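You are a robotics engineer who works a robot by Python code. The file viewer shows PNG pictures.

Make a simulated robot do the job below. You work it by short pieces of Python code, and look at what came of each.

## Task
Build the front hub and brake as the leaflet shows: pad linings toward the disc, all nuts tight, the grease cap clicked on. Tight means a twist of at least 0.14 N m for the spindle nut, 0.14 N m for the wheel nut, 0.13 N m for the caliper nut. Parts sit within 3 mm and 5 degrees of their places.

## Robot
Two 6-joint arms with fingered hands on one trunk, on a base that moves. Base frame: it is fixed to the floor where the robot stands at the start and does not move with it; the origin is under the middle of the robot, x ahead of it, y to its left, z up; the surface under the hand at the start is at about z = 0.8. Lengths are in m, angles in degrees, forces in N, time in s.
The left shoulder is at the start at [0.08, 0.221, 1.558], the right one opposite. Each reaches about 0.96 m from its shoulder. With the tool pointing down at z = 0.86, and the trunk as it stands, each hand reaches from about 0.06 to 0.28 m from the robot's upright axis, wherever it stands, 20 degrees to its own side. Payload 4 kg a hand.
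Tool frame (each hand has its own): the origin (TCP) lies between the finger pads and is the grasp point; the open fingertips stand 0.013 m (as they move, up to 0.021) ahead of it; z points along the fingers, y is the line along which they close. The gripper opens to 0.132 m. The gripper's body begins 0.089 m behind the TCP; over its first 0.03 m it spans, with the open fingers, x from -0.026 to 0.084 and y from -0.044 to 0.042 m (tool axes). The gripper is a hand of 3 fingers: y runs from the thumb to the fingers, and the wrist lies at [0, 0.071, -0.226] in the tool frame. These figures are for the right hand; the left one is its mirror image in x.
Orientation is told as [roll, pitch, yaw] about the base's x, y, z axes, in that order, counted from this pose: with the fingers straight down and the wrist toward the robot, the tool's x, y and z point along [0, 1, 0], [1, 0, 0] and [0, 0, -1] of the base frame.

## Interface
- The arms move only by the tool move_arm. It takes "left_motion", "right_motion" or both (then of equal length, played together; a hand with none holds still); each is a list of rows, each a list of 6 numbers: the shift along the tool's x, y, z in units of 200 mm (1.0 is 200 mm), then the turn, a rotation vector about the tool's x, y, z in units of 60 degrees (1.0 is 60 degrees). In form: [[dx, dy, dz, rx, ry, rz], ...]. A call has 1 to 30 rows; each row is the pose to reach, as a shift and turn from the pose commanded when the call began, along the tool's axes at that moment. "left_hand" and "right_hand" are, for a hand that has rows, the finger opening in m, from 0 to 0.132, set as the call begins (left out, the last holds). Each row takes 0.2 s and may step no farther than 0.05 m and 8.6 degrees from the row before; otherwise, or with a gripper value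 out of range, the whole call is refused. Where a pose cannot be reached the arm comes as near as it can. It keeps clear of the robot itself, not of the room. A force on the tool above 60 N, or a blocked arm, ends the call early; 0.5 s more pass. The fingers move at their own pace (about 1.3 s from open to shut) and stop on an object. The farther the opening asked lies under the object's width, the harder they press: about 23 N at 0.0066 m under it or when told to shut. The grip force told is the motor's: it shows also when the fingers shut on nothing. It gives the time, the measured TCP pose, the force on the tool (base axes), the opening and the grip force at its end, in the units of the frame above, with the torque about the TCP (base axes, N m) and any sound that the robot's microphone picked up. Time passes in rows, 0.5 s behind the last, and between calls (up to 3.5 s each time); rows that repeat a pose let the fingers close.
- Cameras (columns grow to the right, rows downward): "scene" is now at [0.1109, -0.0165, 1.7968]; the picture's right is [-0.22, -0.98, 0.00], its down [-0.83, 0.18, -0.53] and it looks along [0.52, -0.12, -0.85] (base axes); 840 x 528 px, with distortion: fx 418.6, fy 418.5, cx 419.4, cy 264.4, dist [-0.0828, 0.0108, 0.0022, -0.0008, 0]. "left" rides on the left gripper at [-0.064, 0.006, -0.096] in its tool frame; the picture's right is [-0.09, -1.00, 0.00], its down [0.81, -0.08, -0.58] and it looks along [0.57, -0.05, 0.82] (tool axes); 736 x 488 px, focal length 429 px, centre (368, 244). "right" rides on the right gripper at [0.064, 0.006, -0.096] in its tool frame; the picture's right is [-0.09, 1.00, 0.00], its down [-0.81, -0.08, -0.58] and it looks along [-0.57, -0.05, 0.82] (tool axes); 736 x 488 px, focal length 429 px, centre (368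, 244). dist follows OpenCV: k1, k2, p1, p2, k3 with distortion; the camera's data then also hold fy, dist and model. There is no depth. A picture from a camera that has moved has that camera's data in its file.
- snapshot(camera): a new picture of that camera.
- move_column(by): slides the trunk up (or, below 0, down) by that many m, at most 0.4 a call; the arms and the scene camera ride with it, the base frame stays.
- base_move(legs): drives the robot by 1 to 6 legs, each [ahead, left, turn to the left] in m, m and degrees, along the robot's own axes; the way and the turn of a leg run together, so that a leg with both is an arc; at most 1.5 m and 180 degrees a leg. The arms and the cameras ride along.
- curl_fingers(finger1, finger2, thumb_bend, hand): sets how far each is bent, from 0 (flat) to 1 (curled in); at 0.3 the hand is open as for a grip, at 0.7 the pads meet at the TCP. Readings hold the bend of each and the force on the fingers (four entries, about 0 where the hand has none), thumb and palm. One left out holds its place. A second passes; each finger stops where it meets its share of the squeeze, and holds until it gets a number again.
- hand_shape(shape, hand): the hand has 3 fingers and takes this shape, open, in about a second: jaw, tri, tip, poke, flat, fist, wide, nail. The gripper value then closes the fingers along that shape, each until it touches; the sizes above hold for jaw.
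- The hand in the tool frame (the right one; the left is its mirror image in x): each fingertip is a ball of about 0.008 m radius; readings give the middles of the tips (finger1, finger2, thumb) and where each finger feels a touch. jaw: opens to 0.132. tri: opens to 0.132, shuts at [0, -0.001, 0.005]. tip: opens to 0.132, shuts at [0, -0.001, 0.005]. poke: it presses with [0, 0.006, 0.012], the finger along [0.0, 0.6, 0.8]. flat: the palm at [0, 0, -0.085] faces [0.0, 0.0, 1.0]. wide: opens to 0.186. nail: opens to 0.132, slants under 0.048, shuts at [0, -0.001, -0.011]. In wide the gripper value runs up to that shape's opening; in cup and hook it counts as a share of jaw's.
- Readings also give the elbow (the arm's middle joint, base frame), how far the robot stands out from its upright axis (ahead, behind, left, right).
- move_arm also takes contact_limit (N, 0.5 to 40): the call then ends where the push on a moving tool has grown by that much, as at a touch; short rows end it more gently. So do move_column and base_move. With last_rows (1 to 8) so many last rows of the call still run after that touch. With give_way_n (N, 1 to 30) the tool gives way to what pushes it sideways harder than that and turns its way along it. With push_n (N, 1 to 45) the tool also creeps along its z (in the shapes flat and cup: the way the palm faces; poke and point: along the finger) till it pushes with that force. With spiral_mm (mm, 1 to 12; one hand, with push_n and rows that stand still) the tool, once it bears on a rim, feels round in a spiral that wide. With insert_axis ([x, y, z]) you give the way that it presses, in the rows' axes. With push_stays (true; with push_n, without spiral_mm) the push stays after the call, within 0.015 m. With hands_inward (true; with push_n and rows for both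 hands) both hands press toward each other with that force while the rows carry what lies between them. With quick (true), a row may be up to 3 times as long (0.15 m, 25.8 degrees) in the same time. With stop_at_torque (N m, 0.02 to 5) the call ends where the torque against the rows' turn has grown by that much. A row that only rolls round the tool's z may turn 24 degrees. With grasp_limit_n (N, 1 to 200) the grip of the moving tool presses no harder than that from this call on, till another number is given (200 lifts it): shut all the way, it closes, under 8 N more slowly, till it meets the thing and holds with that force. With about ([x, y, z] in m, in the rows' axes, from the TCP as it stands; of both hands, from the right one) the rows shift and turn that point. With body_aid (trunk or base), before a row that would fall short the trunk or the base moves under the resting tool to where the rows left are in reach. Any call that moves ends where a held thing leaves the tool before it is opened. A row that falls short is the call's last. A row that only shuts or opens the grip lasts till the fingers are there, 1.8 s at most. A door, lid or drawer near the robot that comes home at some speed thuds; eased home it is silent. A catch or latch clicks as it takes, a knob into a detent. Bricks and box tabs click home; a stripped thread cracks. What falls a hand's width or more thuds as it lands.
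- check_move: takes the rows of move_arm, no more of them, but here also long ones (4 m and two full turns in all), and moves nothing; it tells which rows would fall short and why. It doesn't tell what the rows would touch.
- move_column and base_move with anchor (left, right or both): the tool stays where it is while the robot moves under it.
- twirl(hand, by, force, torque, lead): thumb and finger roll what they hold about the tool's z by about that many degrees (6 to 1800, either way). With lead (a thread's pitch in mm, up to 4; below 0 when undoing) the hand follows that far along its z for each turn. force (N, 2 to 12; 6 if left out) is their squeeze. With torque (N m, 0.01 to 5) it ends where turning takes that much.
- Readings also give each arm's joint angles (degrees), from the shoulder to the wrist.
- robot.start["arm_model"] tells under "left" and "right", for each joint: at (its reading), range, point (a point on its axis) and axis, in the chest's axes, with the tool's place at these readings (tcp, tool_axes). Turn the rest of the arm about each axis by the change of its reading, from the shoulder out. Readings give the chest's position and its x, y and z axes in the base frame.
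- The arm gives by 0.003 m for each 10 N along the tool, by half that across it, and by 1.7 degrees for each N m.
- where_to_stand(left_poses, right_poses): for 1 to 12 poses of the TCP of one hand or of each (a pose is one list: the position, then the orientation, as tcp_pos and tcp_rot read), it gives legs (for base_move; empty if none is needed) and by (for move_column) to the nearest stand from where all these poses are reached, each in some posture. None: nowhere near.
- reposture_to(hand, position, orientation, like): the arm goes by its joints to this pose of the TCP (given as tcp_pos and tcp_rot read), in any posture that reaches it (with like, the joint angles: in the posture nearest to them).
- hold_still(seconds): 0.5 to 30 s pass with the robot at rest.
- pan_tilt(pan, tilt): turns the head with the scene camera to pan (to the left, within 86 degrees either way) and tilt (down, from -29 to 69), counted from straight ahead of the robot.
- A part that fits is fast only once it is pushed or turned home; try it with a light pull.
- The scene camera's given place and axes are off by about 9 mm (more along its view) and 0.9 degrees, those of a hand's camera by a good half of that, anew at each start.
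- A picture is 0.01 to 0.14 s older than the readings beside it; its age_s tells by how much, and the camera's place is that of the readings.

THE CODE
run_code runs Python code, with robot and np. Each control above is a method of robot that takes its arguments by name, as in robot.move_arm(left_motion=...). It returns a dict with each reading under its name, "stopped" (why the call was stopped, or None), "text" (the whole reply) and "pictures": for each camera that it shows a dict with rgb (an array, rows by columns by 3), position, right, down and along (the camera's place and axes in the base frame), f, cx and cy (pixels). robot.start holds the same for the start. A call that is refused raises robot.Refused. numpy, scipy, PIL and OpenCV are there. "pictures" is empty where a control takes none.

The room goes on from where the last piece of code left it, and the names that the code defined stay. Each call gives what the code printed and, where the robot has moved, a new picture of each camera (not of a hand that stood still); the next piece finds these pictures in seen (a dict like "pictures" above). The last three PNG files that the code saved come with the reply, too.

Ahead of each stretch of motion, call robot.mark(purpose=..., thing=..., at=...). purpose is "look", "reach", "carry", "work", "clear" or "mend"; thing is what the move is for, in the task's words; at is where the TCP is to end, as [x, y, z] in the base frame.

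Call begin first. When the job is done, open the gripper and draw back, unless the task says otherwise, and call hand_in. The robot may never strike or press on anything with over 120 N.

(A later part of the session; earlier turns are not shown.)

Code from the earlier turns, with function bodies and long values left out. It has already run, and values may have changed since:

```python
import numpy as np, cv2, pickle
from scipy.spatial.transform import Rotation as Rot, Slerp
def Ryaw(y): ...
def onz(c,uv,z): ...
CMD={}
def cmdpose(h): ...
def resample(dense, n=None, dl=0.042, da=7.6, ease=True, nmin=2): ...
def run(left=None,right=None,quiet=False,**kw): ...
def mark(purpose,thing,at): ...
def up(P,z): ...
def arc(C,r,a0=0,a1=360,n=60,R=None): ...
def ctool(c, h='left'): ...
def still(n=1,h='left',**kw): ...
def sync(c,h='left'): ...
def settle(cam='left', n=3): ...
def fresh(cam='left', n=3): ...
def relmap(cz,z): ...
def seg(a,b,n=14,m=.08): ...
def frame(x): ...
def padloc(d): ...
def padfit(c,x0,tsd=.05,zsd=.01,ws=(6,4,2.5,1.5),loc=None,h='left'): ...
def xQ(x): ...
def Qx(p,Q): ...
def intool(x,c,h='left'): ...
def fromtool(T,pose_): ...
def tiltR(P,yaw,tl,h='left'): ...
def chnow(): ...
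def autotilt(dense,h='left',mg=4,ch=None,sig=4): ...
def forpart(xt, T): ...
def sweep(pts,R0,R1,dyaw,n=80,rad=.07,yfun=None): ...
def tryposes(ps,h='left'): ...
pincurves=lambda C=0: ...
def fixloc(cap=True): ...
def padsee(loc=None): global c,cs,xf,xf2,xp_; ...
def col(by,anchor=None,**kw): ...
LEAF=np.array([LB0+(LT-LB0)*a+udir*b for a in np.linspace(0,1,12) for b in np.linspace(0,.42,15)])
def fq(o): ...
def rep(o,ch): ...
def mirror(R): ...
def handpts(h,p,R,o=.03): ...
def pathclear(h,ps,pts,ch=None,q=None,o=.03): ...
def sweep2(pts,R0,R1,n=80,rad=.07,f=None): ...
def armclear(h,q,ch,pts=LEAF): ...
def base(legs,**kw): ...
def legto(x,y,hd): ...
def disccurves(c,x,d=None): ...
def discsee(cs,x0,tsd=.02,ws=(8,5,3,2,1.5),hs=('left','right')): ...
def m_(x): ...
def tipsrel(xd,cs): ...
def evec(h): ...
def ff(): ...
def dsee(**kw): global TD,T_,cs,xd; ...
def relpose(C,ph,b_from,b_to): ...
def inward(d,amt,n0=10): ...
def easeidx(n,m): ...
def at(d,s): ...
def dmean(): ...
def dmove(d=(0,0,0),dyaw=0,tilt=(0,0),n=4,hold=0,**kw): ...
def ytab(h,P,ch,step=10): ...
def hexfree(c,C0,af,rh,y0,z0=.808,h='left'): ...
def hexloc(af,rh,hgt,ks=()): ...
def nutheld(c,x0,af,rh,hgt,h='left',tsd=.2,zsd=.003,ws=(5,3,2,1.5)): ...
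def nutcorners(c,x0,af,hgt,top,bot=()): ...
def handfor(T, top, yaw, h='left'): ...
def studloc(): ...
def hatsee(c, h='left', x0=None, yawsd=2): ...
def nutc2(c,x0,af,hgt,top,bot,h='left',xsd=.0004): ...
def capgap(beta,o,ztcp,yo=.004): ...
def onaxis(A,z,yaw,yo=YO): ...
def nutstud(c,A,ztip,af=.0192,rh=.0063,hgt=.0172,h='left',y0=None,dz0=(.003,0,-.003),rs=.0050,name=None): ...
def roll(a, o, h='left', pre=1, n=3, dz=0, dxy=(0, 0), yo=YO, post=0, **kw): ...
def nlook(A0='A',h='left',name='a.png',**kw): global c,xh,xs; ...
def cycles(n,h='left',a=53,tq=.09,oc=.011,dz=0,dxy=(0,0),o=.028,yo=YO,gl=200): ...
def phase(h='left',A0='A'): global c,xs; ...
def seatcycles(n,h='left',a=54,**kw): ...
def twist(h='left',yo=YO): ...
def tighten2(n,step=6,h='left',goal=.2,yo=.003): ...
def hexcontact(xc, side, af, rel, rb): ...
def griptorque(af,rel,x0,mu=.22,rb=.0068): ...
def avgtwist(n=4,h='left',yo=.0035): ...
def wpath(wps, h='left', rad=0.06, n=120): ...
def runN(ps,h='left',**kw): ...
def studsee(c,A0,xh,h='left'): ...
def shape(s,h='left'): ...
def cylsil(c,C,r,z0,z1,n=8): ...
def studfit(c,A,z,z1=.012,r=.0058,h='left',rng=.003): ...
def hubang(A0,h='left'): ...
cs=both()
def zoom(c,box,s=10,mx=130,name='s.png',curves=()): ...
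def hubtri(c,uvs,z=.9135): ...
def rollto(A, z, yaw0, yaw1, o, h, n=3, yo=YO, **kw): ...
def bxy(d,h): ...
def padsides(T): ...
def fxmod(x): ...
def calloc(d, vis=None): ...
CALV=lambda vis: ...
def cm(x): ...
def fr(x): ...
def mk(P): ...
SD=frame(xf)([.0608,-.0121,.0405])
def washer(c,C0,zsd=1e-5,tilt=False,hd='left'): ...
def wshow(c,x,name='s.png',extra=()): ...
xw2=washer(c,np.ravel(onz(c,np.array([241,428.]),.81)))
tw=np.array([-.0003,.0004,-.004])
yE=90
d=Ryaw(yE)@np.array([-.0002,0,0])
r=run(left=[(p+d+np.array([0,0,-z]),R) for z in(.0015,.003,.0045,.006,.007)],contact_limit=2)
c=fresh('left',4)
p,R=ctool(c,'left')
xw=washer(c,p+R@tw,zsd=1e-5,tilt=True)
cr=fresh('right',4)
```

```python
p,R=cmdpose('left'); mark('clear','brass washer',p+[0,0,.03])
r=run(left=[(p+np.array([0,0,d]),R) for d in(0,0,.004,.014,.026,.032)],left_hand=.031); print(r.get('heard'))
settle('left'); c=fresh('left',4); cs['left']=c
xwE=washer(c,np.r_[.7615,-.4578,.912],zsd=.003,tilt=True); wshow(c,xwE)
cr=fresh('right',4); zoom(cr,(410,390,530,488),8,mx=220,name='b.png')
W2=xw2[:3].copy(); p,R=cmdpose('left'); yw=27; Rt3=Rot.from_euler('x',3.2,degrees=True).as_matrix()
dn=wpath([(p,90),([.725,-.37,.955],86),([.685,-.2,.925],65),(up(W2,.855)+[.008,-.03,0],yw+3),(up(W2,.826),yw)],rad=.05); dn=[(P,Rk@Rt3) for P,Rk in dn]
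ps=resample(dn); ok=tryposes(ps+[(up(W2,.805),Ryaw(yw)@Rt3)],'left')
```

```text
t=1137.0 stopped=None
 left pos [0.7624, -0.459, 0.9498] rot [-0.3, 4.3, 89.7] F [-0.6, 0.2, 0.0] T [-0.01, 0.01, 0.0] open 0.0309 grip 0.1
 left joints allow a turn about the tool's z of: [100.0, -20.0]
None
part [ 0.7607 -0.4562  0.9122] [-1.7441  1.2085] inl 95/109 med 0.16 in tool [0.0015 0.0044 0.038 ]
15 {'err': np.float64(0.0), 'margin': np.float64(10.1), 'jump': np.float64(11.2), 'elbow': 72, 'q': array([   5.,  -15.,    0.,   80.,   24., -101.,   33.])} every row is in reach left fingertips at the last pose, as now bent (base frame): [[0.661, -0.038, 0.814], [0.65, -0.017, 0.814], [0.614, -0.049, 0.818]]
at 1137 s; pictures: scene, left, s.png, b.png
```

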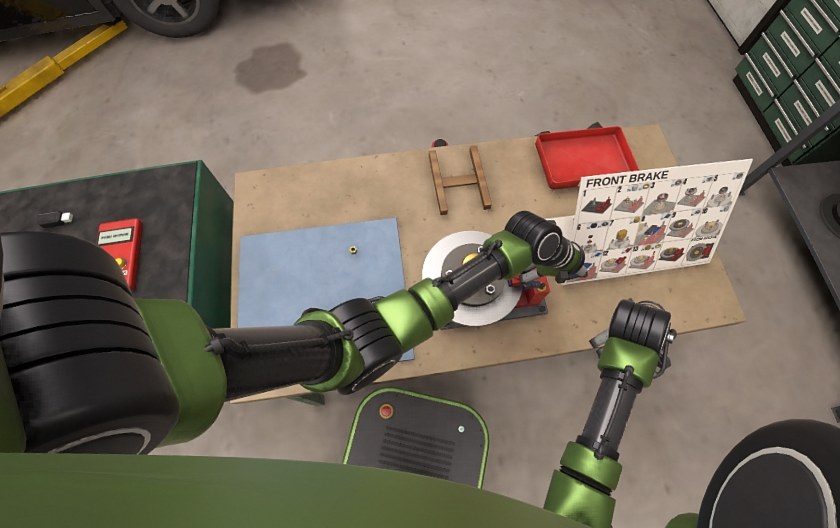

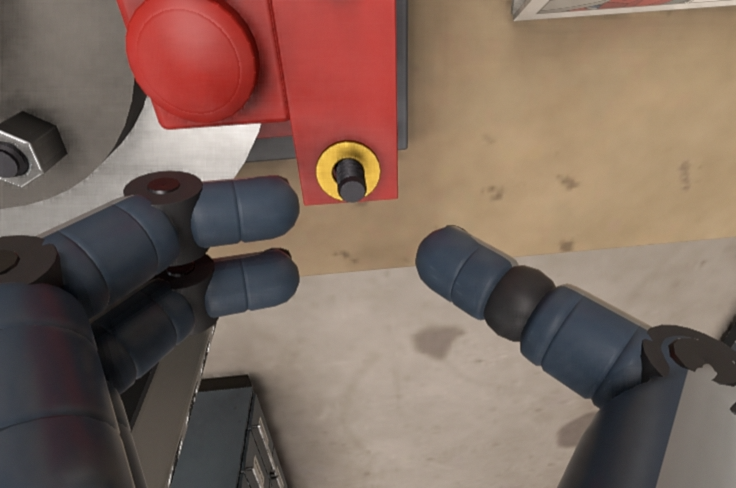

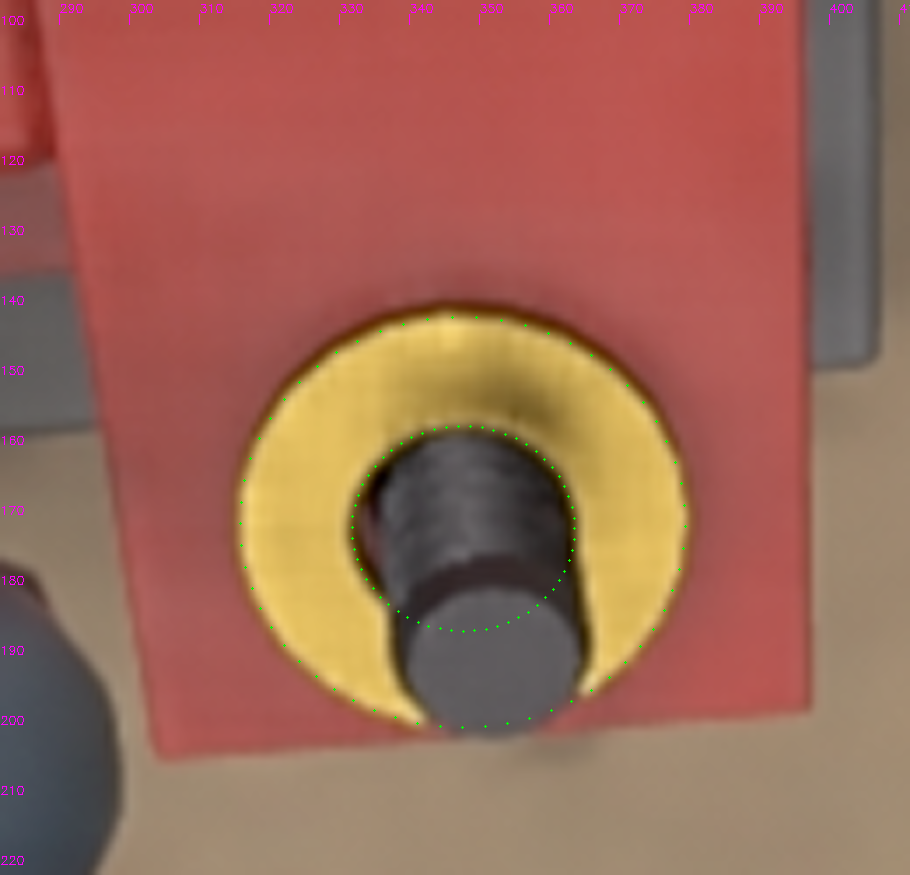

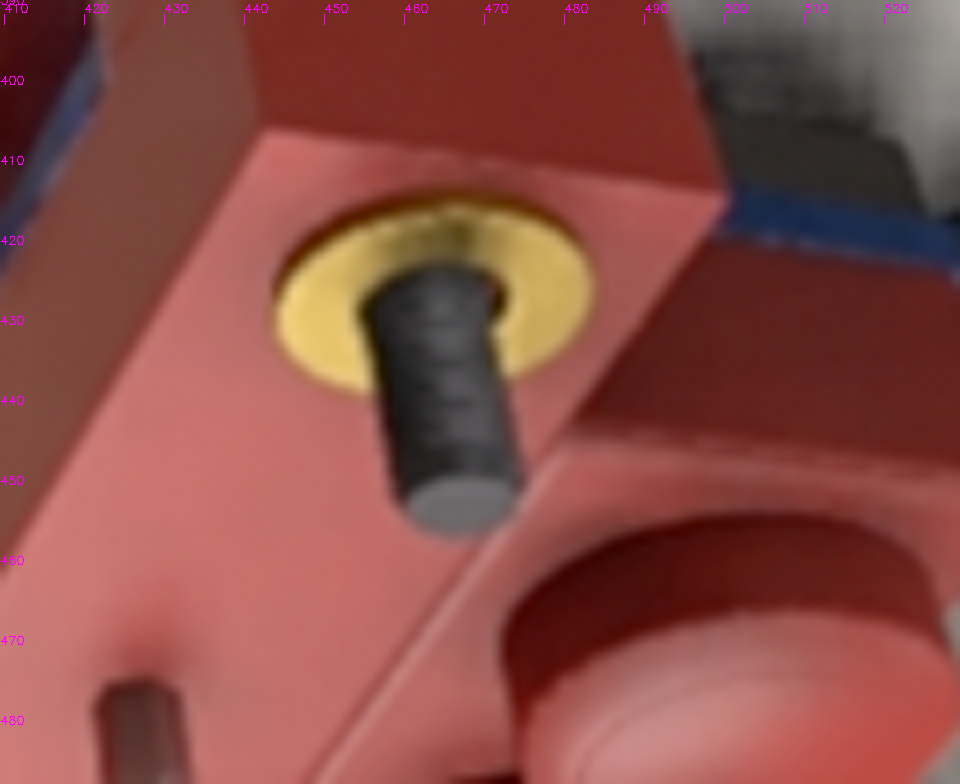

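```python
mark('reach','brass washer',up(W2,.806))
if ok:
    r=run(left=ps)
    settle('left'); c=fresh('left',4); cs['left']=c; xw=washer(c,W2)
    p,R=ctool(c,'left')
```

```text
!! off from commanded left [-0.0026  0.0014  0.0015] 0.4318490840702076
t=1140.6 stopped=None
 left pos [0.6343, -0.037, 0.8275] rot [0.1, 3.5, 27.3] F [-0.1, 0.2, 0.6] T [0.02, -0.01, -0.01] open 0.0309 grip 0.1
 left joints allow a turn about the tool's z of: [210.0, -120.0]
part [ 0.64   -0.0396  0.81  ] [-0.  0.] inl 108/116 med 0.25 in tool [-0.0046  0.0053  0.0169]
at 1141 s; pictures: scene, left
```

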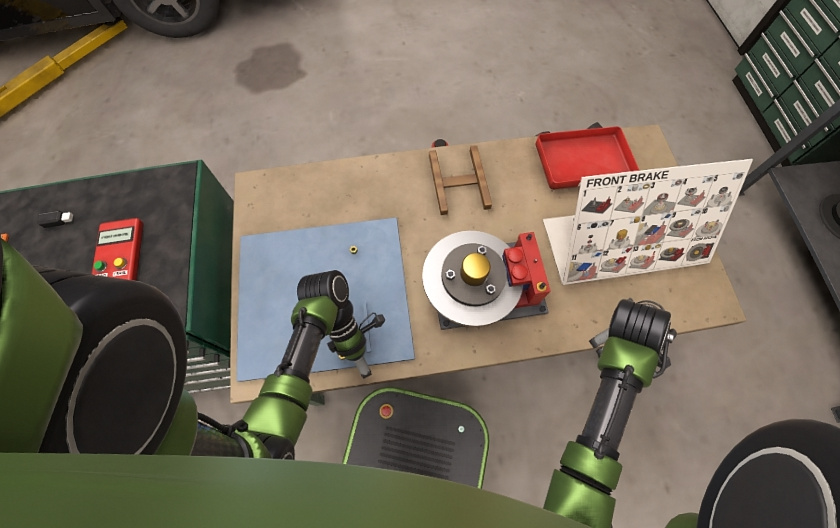

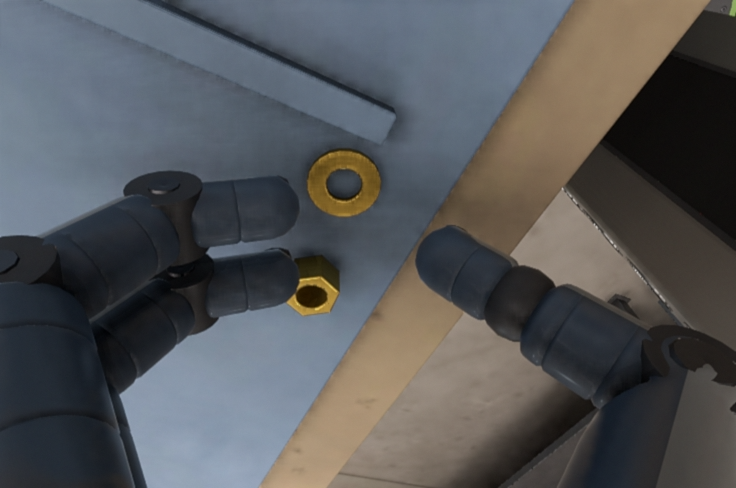

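```python
W2=xw[:3].copy()
pt=lambda uv,z:np.ravel(onz(c,np.array(uv,float),z))
print('mat edge',pt((572,5),.808),pt((420,238),.808),pt((262,487),.808))
rb=[pt((383,143),.814),pt((200,62),.814)]; print('rib top edge',rb, 'foot far',pt((394,106),.808),pt((396,116),.814))
xb2=hexfree(c,pt((313,297),.8205),.016,.0052,40)
for yw in(20,25,30,35):
    Rk=Ryaw(yw); o=[]
    for nm,t in(('f1',(-.012,.023,0)),('f2',(.012,.023,0)),('f1c',(-.012,.014,0)),('f2c',(.012,.014,0)),('th',(0,-.025,0)),('thc',(0,-.013,0))):
        P=(W2+Rk@np.array(t))[:2]; a,b=rb[0][:2],rb[1][:2]; s=np.clip((P-a)@(b-a)/((b-a)@(b-a)),0,1)
        o.append('%s rib %.1f nut %.1f'%(nm,1e3*(np.linalg.norm(P-a-s*(b-a))-.008),1e3*(np.linalg.norm(P-xb2[:2])-.0172)))
    print(yw,'; '.join(o),np.round(W2+Rk@[0,-.025,0],3))
```

```text
mat edge [ 0.6151 -0.1125  0.808 ] [ 0.6059 -0.034   0.808 ] [0.5818 0.1527 0.808 ]
rib top edge [array([ 0.6383, -0.0585,  0.814 ]), array([ 0.6891, -0.0529,  0.814 ])] foot far [ 0.6398 -0.0675  0.808 ] [ 0.6395 -0.0668  0.814 ]
[ 0.6308 -0.0014  0.8197 11.9912  0.0171  0.0052] inl 62/67 med 0.18 [0.0337 0.0139 0.0067]
20 f1 rib 4.4 nut 37.2; f2 rib 27.7 nut 15.7; f1c rib 2.3 nut 34.8; f2c rib 25.6 nut 11.5; th rib 16.0 nut 31.7; thc rib 9.8 nut 25.6 [ 0.617 -0.048  0.81 ]
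25 f1 rib 6.6 nut 35.6; f2 rib 29.3 nut 13.4; f1c rib 3.7 nut 33.7; f2c rib 26.4 nut 10.1; th rib 14.5 nut 33.4; thc rib 8.7 nut 26.6 [ 0.617 -0.05   0.81 ]
30 f1 rib 8.9 nut 33.9; f2 rib 30.8 nut 11.2; f1c rib 5.2 nut 32.6; f2c rib 27.2 nut 8.7; th rib 12.9 nut 35.0; thc rib 7.6 nut 27.6 [ 0.618 -0.052  0.81 ]
35 f1 rib 11.1 nut 32.2; f2 rib 32.2 nut 8.9; f1c rib 6.8 nut 31.4; f2c rib 27.8 nut 7.4; th rib 11.2 nut 36.5; thc rib 6.5 nut 28.5 [ 0.62  -0.054  0.81 ]
at 1141 s; pictures: none, as the robot has not moved
```

```python
B2=xb2.copy(); sync(c,'left'); p,R=cmdpose('left'); yw=29; Rg=Ryaw(yw)@Rt3
P=up(W2,.8083)+Ryaw(yw)@np.array([0,.0003,0])
r=run(left=[(np.r_[(p+(P-p)*a)[:2],p[2]+(P[2]-p[2])*b],Rg) for a,b in((.6,.2),(.95,.5),(1,.8),(1,1))])
r=still(4,push_n=4); print(r.get('left_touch'),r['left_finger forces'])
settle('left'); c=fresh('left',3); xw=washer(c,W2,zsd=.001)
```

```text
t=1141.9 stopped=None
 left pos [0.6414, -0.0405, 0.8074] rot [0.1, 3.1, 28.9] F [0.5, -0.1, 0.2] T [0.04, -0.02, 0.01] open 0.0309 grip 0.1
 left joints allow a turn about the tool's z of: [210.0, -110.0]
t=1143.1 stopped=None
 left pos [0.6419, -0.0404, 0.8066] rot [0.0, 2.9, 29.0] F [0.6, 0.7, 4.5] T [0.04, -0.08, 0.02] open 0.0310 grip 0.0
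 left_mean force: [-0.1, 0.47, 2.33]
 left_touch: [[-0.0117, 0.022, -0.003], [0.0121, 0.0222, -0.0033], -]
 right_mean force: [-0.04, -0.07, -0.09]
 left joints allow a turn about the tool's z of: [210.0, -110.0]
[[-0.0117, 0.022, -0.003], [0.0121, 0.0222, -0.0033], None] [1.6, 1.2, 0.1, 0.0, 0.0, 0.1]
part [ 0.6403 -0.0384  0.811 ] [0. 0.] inl 118/120 med 0.19 in tool [ 0.0018 -0.0007 -0.0042]
at 1143 s; pictures: scene, left
```

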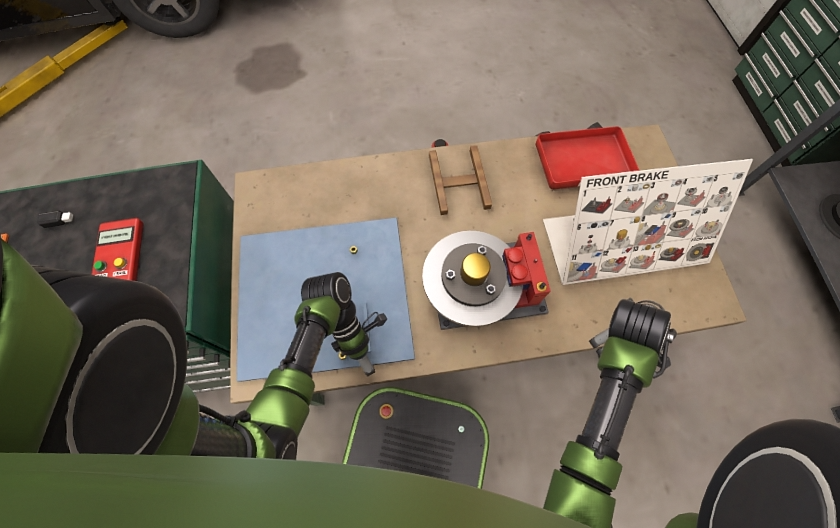

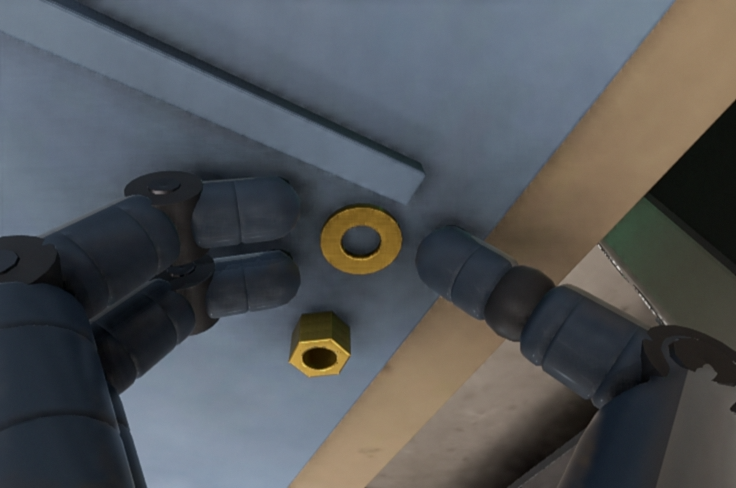

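```python
B2=hexfree(c,B2[:3],.0168,.0052,B2[3])
CMD['left']=None; p,R=cmdpose('left'); mark('work','brass washer',p)
p1=p+R@np.array([.0015,-.0005,0])
r=run(left=[(p1,R)]*5,left_hand=0,grasp_limit_n=8,push_n=4); print(r.get('left_touch'),r['left_fingertips'],r['left_finger forces'])
settle('left'); c=fresh('left',4); xw=washer(c,ctool(c,'left')[0]+ctool(c,'left')[1]@tw,zsd=.001,tilt=True); wshow(c,xw)
```

```text
[0.6305 0.0007 0.8198 9.1853 0.0169 0.0053] inl 93/110 med 0.17 [ 0.0408  0.0093 -0.0135]
t=1144.7 stopped=None
 left pos [0.6405, -0.0399, 0.8063] rot [0.0, 3.2, 28.9] F [0.0, 0.2, 4.2] T [0.0, 0.02, 0.0] open 0.0101 grip 8.0
 left_mean force: [0.18, -0.08, 4.81]
 left_touch: [[-0.0081, 0.0083, -0.0024], [0.0078, 0.0097, -0.0031], [0.0008, -0.0111, -0.0026]]
 right_mean force: [-0.06, 0.11, 0.15]
 left joints allow a turn about the tool's z of: [210.0, -110.0]
[[-0.0081, 0.0083, -0.0024], [0.0078, 0.0097, -0.0031], [0.0008, -0.0111, -0.0026]] [[-0.0123, 0.0141, -0.01], [0.0113, 0.0146, -0.0113], [0.0002, -0.0128, -0.012]] [4.5, 5.8, 0.0, 0.0, 9.8, 0.0]
part [ 0.6396 -0.0387  0.8102] [-0.9745  0.5272] inl 50/56 med 0.26 in tool [ 0.0011  0.0004 -0.0039]
at 1145 s; pictures: scene, left, s.png
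```

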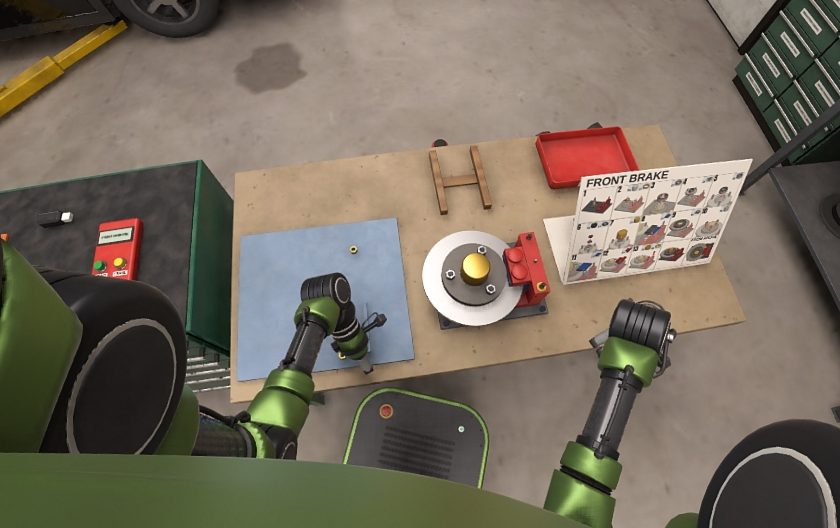

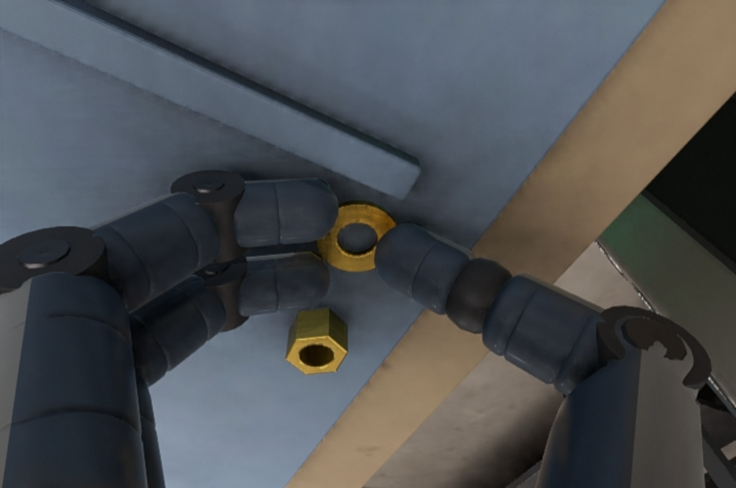

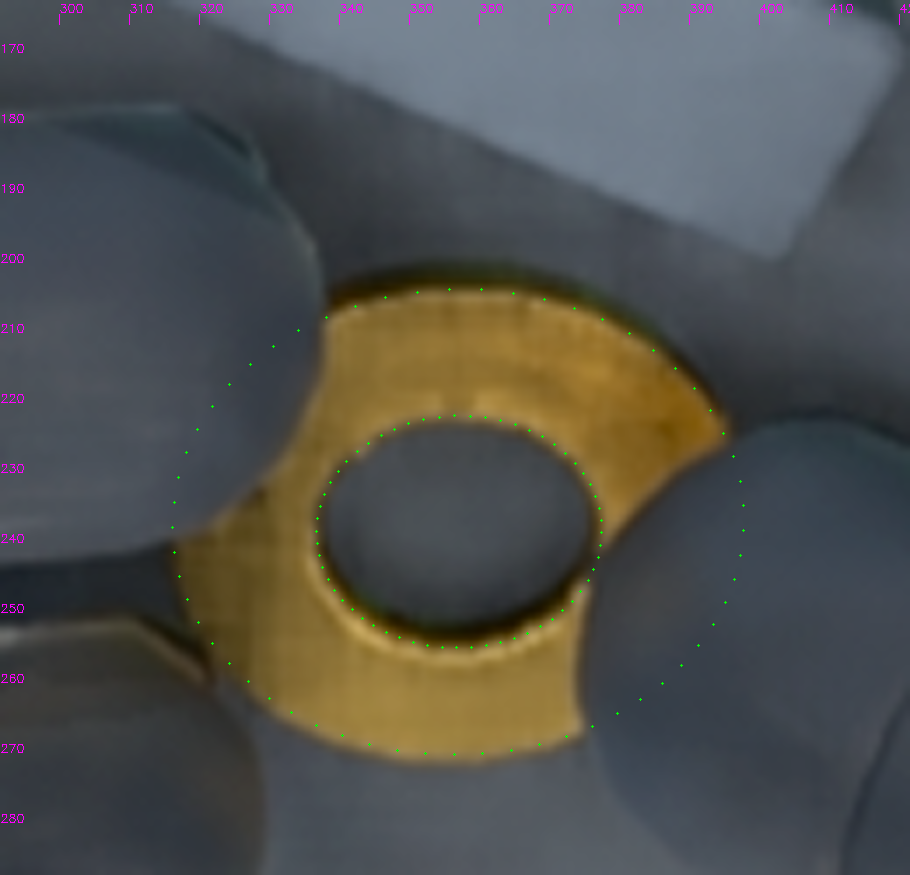

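```python
CMD['left']=None; sync(c,'left'); p,R=cmdpose('left')
mark('carry','brass washer',up(SD,.917))
dn=wpath([(p+[0,0,.016],29),(up(p,.834)+[.015,-.005,0],33),([.77,-.10,.838],76)],rad=.02); dn=[(P,Rk@Rt3) for P,Rk in dn]
ps=[(p+np.array([0,0,d]),R) for d in(.004,.010)]+resample(dn,dl=.02); ok=tryposes(ps,'left')
if ok:
    r=run(left=ps); print(r.get('left_touch'),r['left_fingertips'],r['left_finger forces'])
    settle('left'); c=fresh('left',4); cs['left']=c; p,R=ctool(c,'left')
    xw=washer(c,p+R@np.array([.001,.0004,-.004]),zsd=1e-5,tilt=True); wshow(c,xw)
```

```text
11 {'err': np.float64(0.0), 'margin': np.float64(11.2), 'jump': np.float64(5.4), 'elbow': 78, 'q': array([  3.,  -6.,   0.,  78.,  44., -80.,  75.])} every row is in reach left fingertips at the last pose, as now bent (base frame): [[0.786, -0.088, 0.845], [0.763, -0.081, 0.846], [0.767, -0.111, 0.848]]
t=1147.4 stopped=None
 left pos [0.7695, -0.1003, 0.8357] rot [0.1, 3.5, 76.0] F [0.7, 0.3, 0.4] T [-0.01, -0.02, 0.01] open 0.0101 grip 7.7
 left_touch: [[-0.0071, 0.0082, -0.0028], [0.0066, 0.0088, -0.0034], [0.0021, -0.01, -0.002]]
 left joints allow a turn about the tool's z of: [270.0, -70.0]
[[-0.0071, 0.0082, -0.0028], [0.0066, 0.0088, -0.0034], [0.0021, -0.01, -0.002]] [[-0.0127, 0.0126, -0.0105], [0.0121, 0.0141, -0.0105], [-0.0002, -0.0142, -0.0119]] [5.2, 5.0, 0.0, 0.0, 8.4, 0.0]
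part [ 0.7686 -0.0983  0.8402] [ 0.7248 -2.2198] inl 49/56 med 0.28 in tool [ 0.001   0.0003 -0.004 ]
at 1147 s; pictures: scene, left, s.png
```

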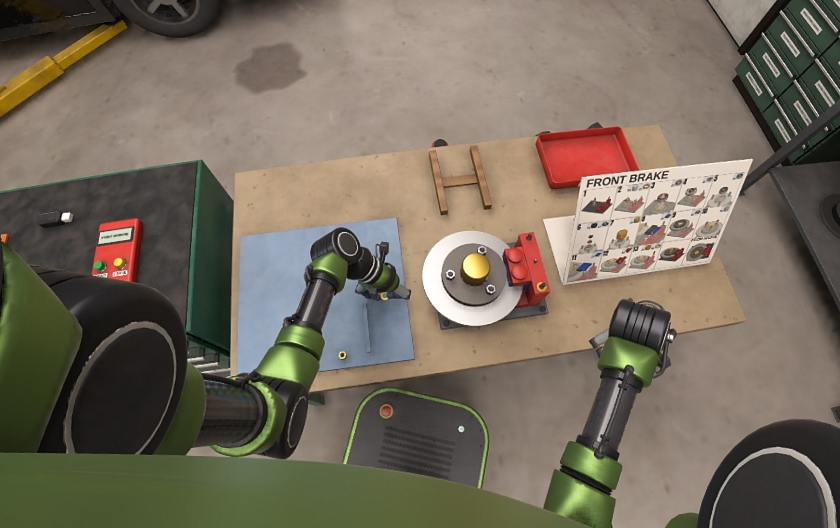

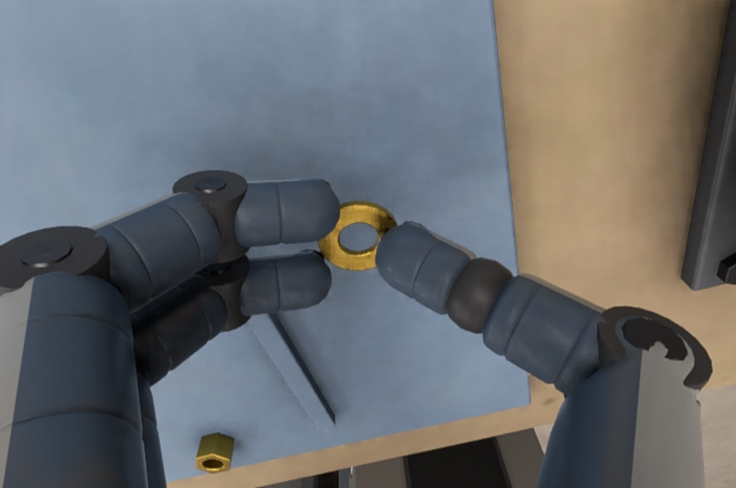

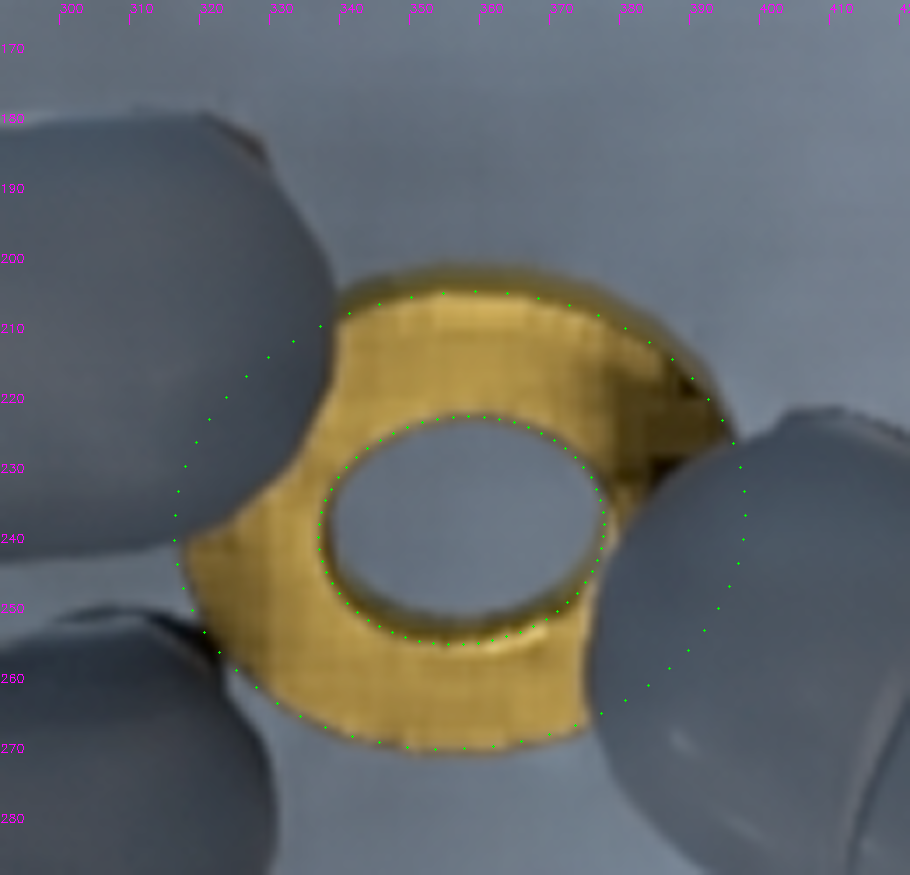

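```python
tw=np.array([.001,.0003,-.004]); sync(c,'left'); p,R=cmdpose('left'); yD=106
SDl=SD+[-.0025,.001,0]; Ph=up(SDl,.938)-Ryaw(yD)@Rt3@tw
dn=wpath([(p,76),([.80,-.155,.895],82),([.855,-.24,.932],90),([.884,-.33,.938],99),(up(Ph,.941)+[0,.02,0],yD),(Ph,yD)],rad=.04); dn=[(P,Rk@Rt3) for P,Rk in dn]
ps=resample(dn,dl=.021); ok=tryposes(ps+[(up(Ph,.915),Ryaw(yD)@Rt3)],'left'); print(pathclear('left',ps,LEAF,o=.02))
if ok:
    r=run(left=ps); print(r.get('left_touch'),r['left_finger forces'])
    settle('left'); c=fresh('left',4); cs['left']=c; p,R=ctool(c,'left')
    xw=washer(c,p+R@tw,zsd=1e-5,tilt=True); wshow(c,xw,extra=[arc(up(xw[:3],.9275),.0044),arc(up(xw[:3],.91),.0056)])
```

```text
22 {'err': np.float64(0.0), 'margin': np.float64(33.9), 'jump': np.float64(7.8), 'elbow': 36, 'q': array([-33.,  34.,   0.,  36.,  34., -35., 131.])} every row is in reach left fingertips at the last pose, as now bent (base frame): [[0.892, -0.425, 0.925], [0.869, -0.431, 0.924], [0.888, -0.454, 0.927]]
arm 0.064 hand 0.042 margin 36 err 0.0 q [-33, 32, 44, 30, -40, 135]
t=1152.7 stopped=None
 left pos [0.886, -0.4419, 0.9326] rot [-0.2, 3.3, 106.0] F [-0.3, 0.3, 0.3] T [-0.01, 0.04, 0.0] open 0.0102 grip 8.4
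 left_touch: [[-0.0067, 0.008, -0.003], [0.0073, 0.0101, -0.0029], [0.0021, -0.0117, -0.0026]]
 left joints allow a turn about the tool's z of: [40.0, -20.0]
[[-0.0067, 0.008, -0.003], [0.0073, 0.0101, -0.0029], [0.0021, -0.0117, -0.0026]] [4.6, 5.4, 0.1, 0.0, 7.4, 0.0]
part [ 0.8835 -0.442   0.9381] [2.9201 0.1976] inl 50/57 med 0.19 in tool [ 0.0009  0.0003 -0.004 ]
at 1153 s; pictures: scene, left, s.png
```

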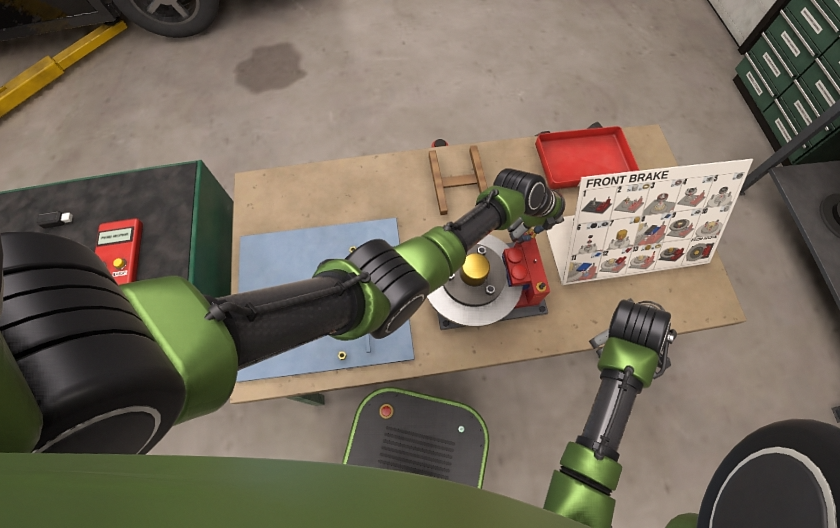

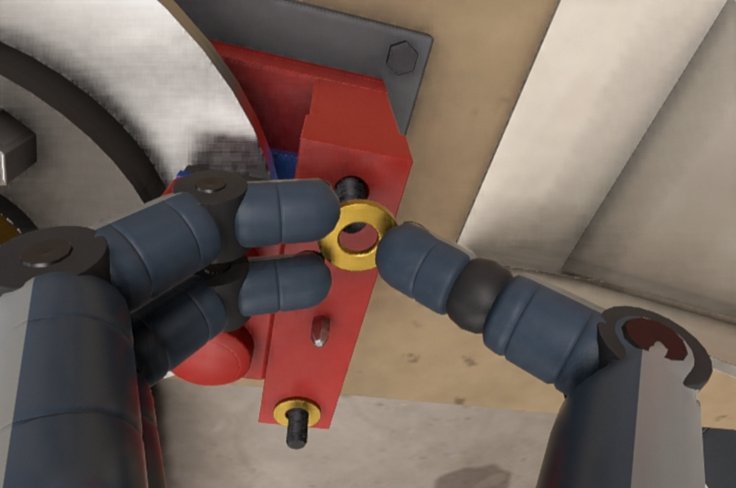

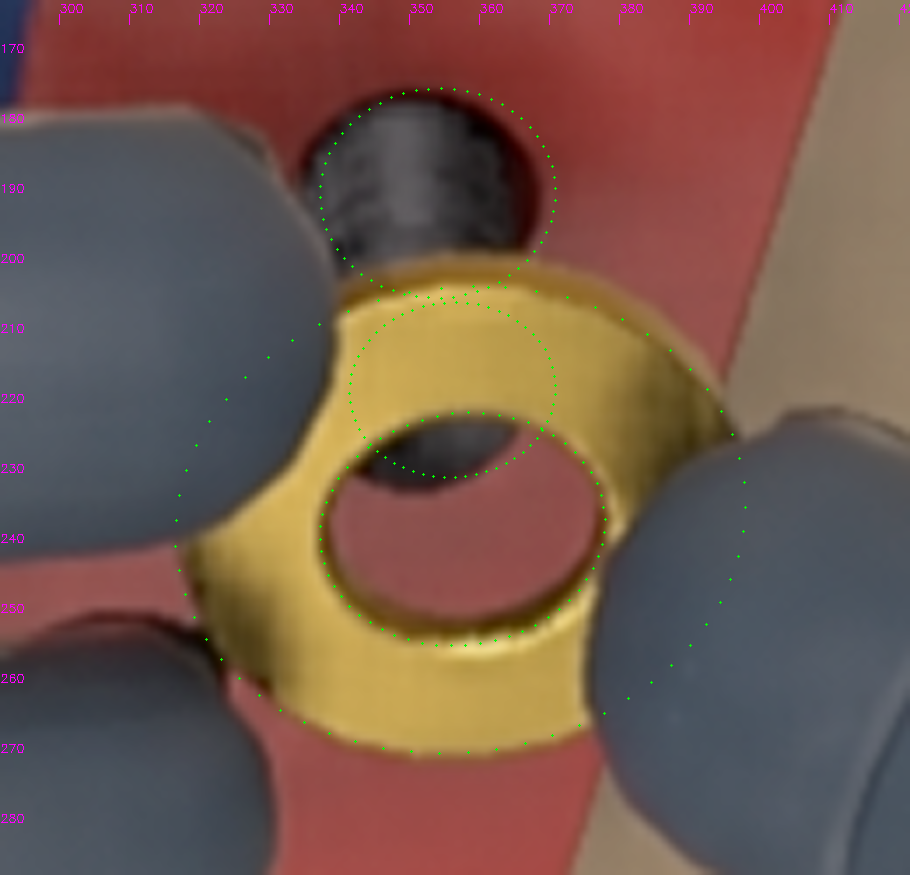

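```python
sync(c,'left'); p,R=cmdpose('left'); d=Ryaw(yD)@np.array([.0008,.0011,0])
r=run(left=[(p+d*s+np.array([0,0,-.0055*s]),R) for s in(.5,.9,1)])
settle('left'); c=fresh('left',5); cs['left']=c; p,R=ctool(c,'left')
xw=washer(c,p+R@tw,zsd=1e-5,tilt=True); wshow(c,xw,extra=[arc(up(xw[:3],.9275),.0044),arc(up(xw[:3],.91),.0056)])
```

```text
t=1153.5 stopped=None
 left pos [0.8835, -0.4412, 0.928] rot [-0.2, 3.3, 106.0] F [0.3, -0.3, -0.7] T [0.02, 0.0, -0.03] open 0.0102 grip 7.5
 left_touch: [[-0.0076, 0.0073, -0.0027], [0.0071, 0.0097, -0.0022], [0.0015, -0.0107, -0.0018]]
 left joints allow a turn about the tool's z of: [40.0, -20.0]
part [ 0.8832 -0.4417  0.9327] [ 1.0661 -0.9724] inl 47/56 med 0.19 in tool [ 0.0008  0.0003 -0.004 ]
at 1153 s; pictures: scene, left, s.png
```

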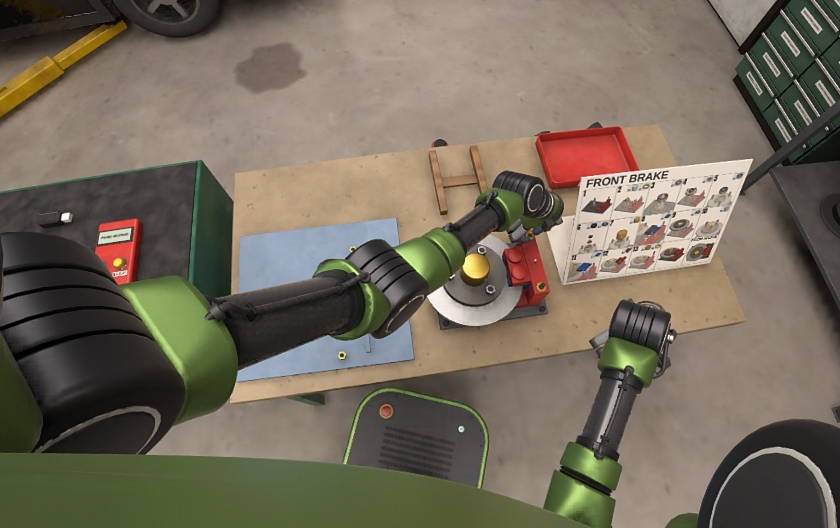

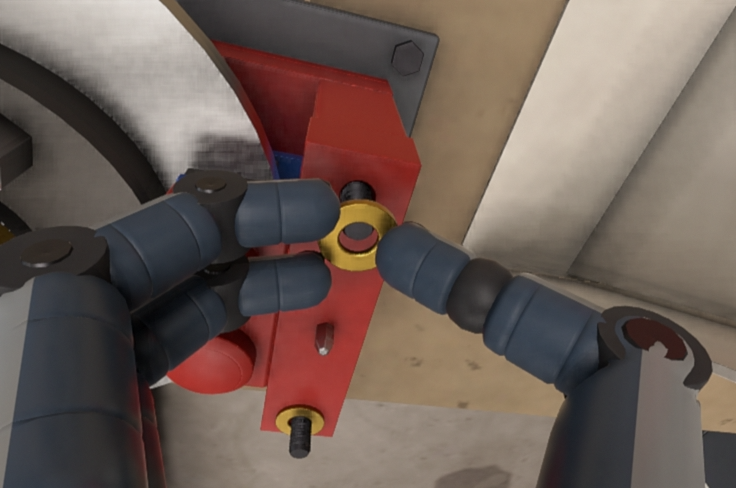

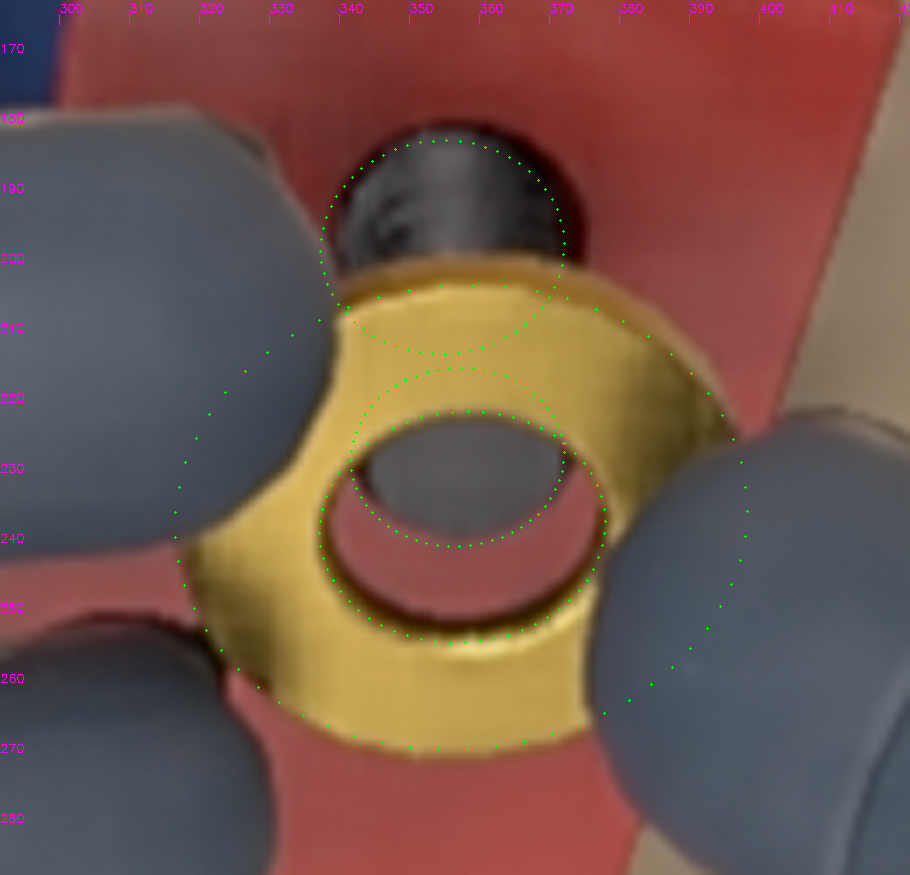

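```python
p,R=cmdpose('left'); d=Ryaw(yD)@np.array([-.0002,-.0002,0])
r=run(left=[(p+d+np.array([0,0,-z]),R) for z in(.0015,.003,.005,.007,.009,.011)],contact_limit=2); print(r.get('left_touch'))
settle('left'); c=fresh('left',4); cs['left']=c; p,R=ctool(c,'left')
xw=washer(c,p+R@tw,zsd=1e-5,tilt=True); wshow(c,xw)
```

```text
t=1155.1 stopped=None
 left pos [0.8842, -0.4406, 0.9167] rot [-0.2, 3.3, 106.0] F [1.0, -0.4, 0.4] T [0.0, -0.02, 0.02] open 0.0102 grip 7.9
 left_touch: [[-0.0067, 0.0077, -0.0034], [0.0067, 0.0092, -0.0031], [0.0022, -0.0108, -0.0026]]
 left joints allow a turn about the tool's z of: [30.0, -20.0]
[[-0.0067, 0.0077, -0.0034], [0.0067, 0.0092, -0.0031], [0.0022, -0.0108, -0.0026]]
part [ 0.8827 -0.4418  0.9214] [ 0.1903 -0.0788] inl 33/44 med 0.27 in tool [ 0.0009  0.0003 -0.004 ]
at 1155 s; pictures: scene, left, s.png
```

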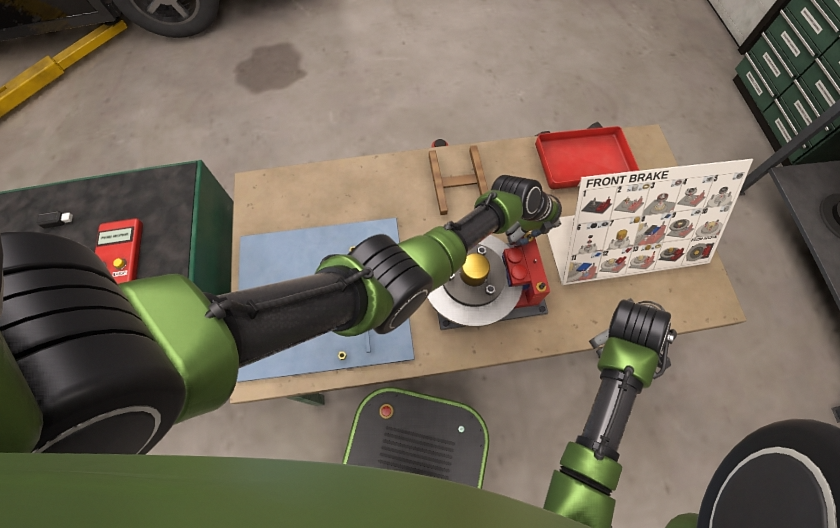

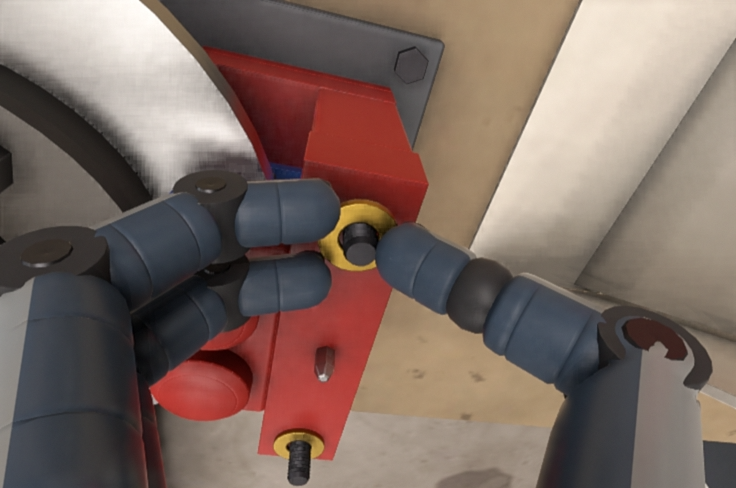

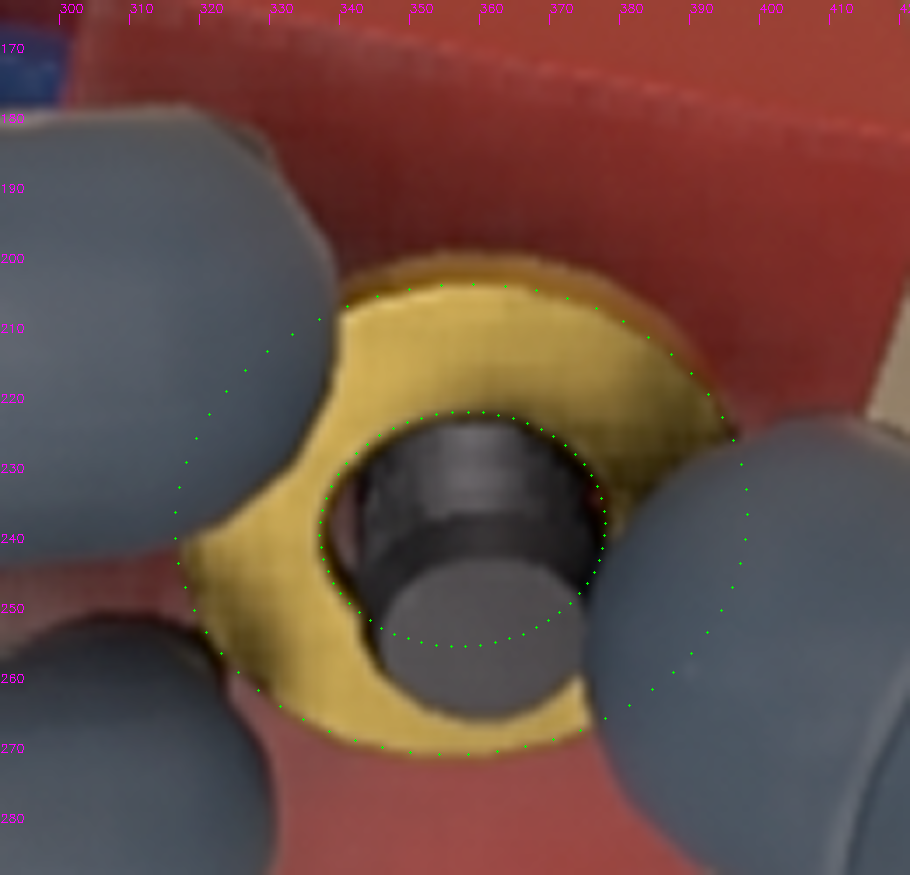

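```python
p,R=cmdpose('left'); mark('clear','brass washer',p+[0,0,.03])
r=run(left=[(p+np.array([0,0,d]),R) for d in(0,0,.004,.014,.026,.032)],left_hand=.028); print(r.get('heard'))
settle('left'); c=fresh('left',4); cs['left']=c
xwD=washer(c,np.r_[.8827,-.4418,.912],zsd=.003,tilt=True); wshow(c,xwD)
p,R=cmdpose('left'); yw=10.5; Bn=B2[:3].copy()
dn=wpath([(p,106),([.86,-.36,.968],100),([.77,-.2,.955],75),(up(Bn,.87)+[.02,-.03,0],yw+6),(up(Bn,.838),yw)],rad=.05)
dn=[(P,Rk@Rot.from_euler('x',3.2*max(0,1-i/40),degrees=True).as_matrix()) for i,(P,Rk) in enumerate(dn)]
ps=resample(dn); ok=tryposes(ps+[(up(Bn,.805),Ryaw(yw))],'left'); print(np.round([q[0] for q in ps],3).tolist())
```

```text
t=1157.7 stopped=None
 left pos [0.8832, -0.4402, 0.9492] rot [0.1, 3.1, 106.0] F [-0.2, 0.4, 0.4] T [0.01, 0.01, 0.01] open 0.0272 grip 0.0
 left joints allow a turn about the tool's z of: [50.0, -20.0]
None
part [ 0.8831 -0.4414  0.9123] [-2.7805  1.5106] inl 94/110 med 0.16 in tool [0.002  0.0017 0.0376]
18 {'err': np.float64(0.0), 'margin': np.float64(2.9), 'jump': np.float64(10.9), 'elbow': 57, 'q': array([   8.,  -17.,    0.,   83.,   11., -104.,   15.])} every row is in reach left fingertips at the last pose, as now bent (base frame): [[0.654, -0.007, 0.815], [0.649, 0.017, 0.815], [0.607, -0.003, 0.818]]
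[[0.878, -0.421, 0.954], [0.866, -0.383, 0.962], [0.851, -0.347, 0.966], [0.833, -0.311, 0.964], [0.813, -0.277, 0.961], [0.794, -0.242, 0.958], [0.774, -0.208, 0.954], [0.756, -0.181, 0.945], [0.741, -0.159, 0.935], [0.727, -0.138, 0.924], [0.712, -0.117, 0.914], [0.697, -0.096, 0.903], [0.682, -0.075, 0.893], [0.668, -0.054, 0.882], [0.651, -0.03, 0.868], [0.637, -0.009, 0.848], [0.631, 0.001, 0.838]]
at 1158 s; pictures: scene, left, s.png
```

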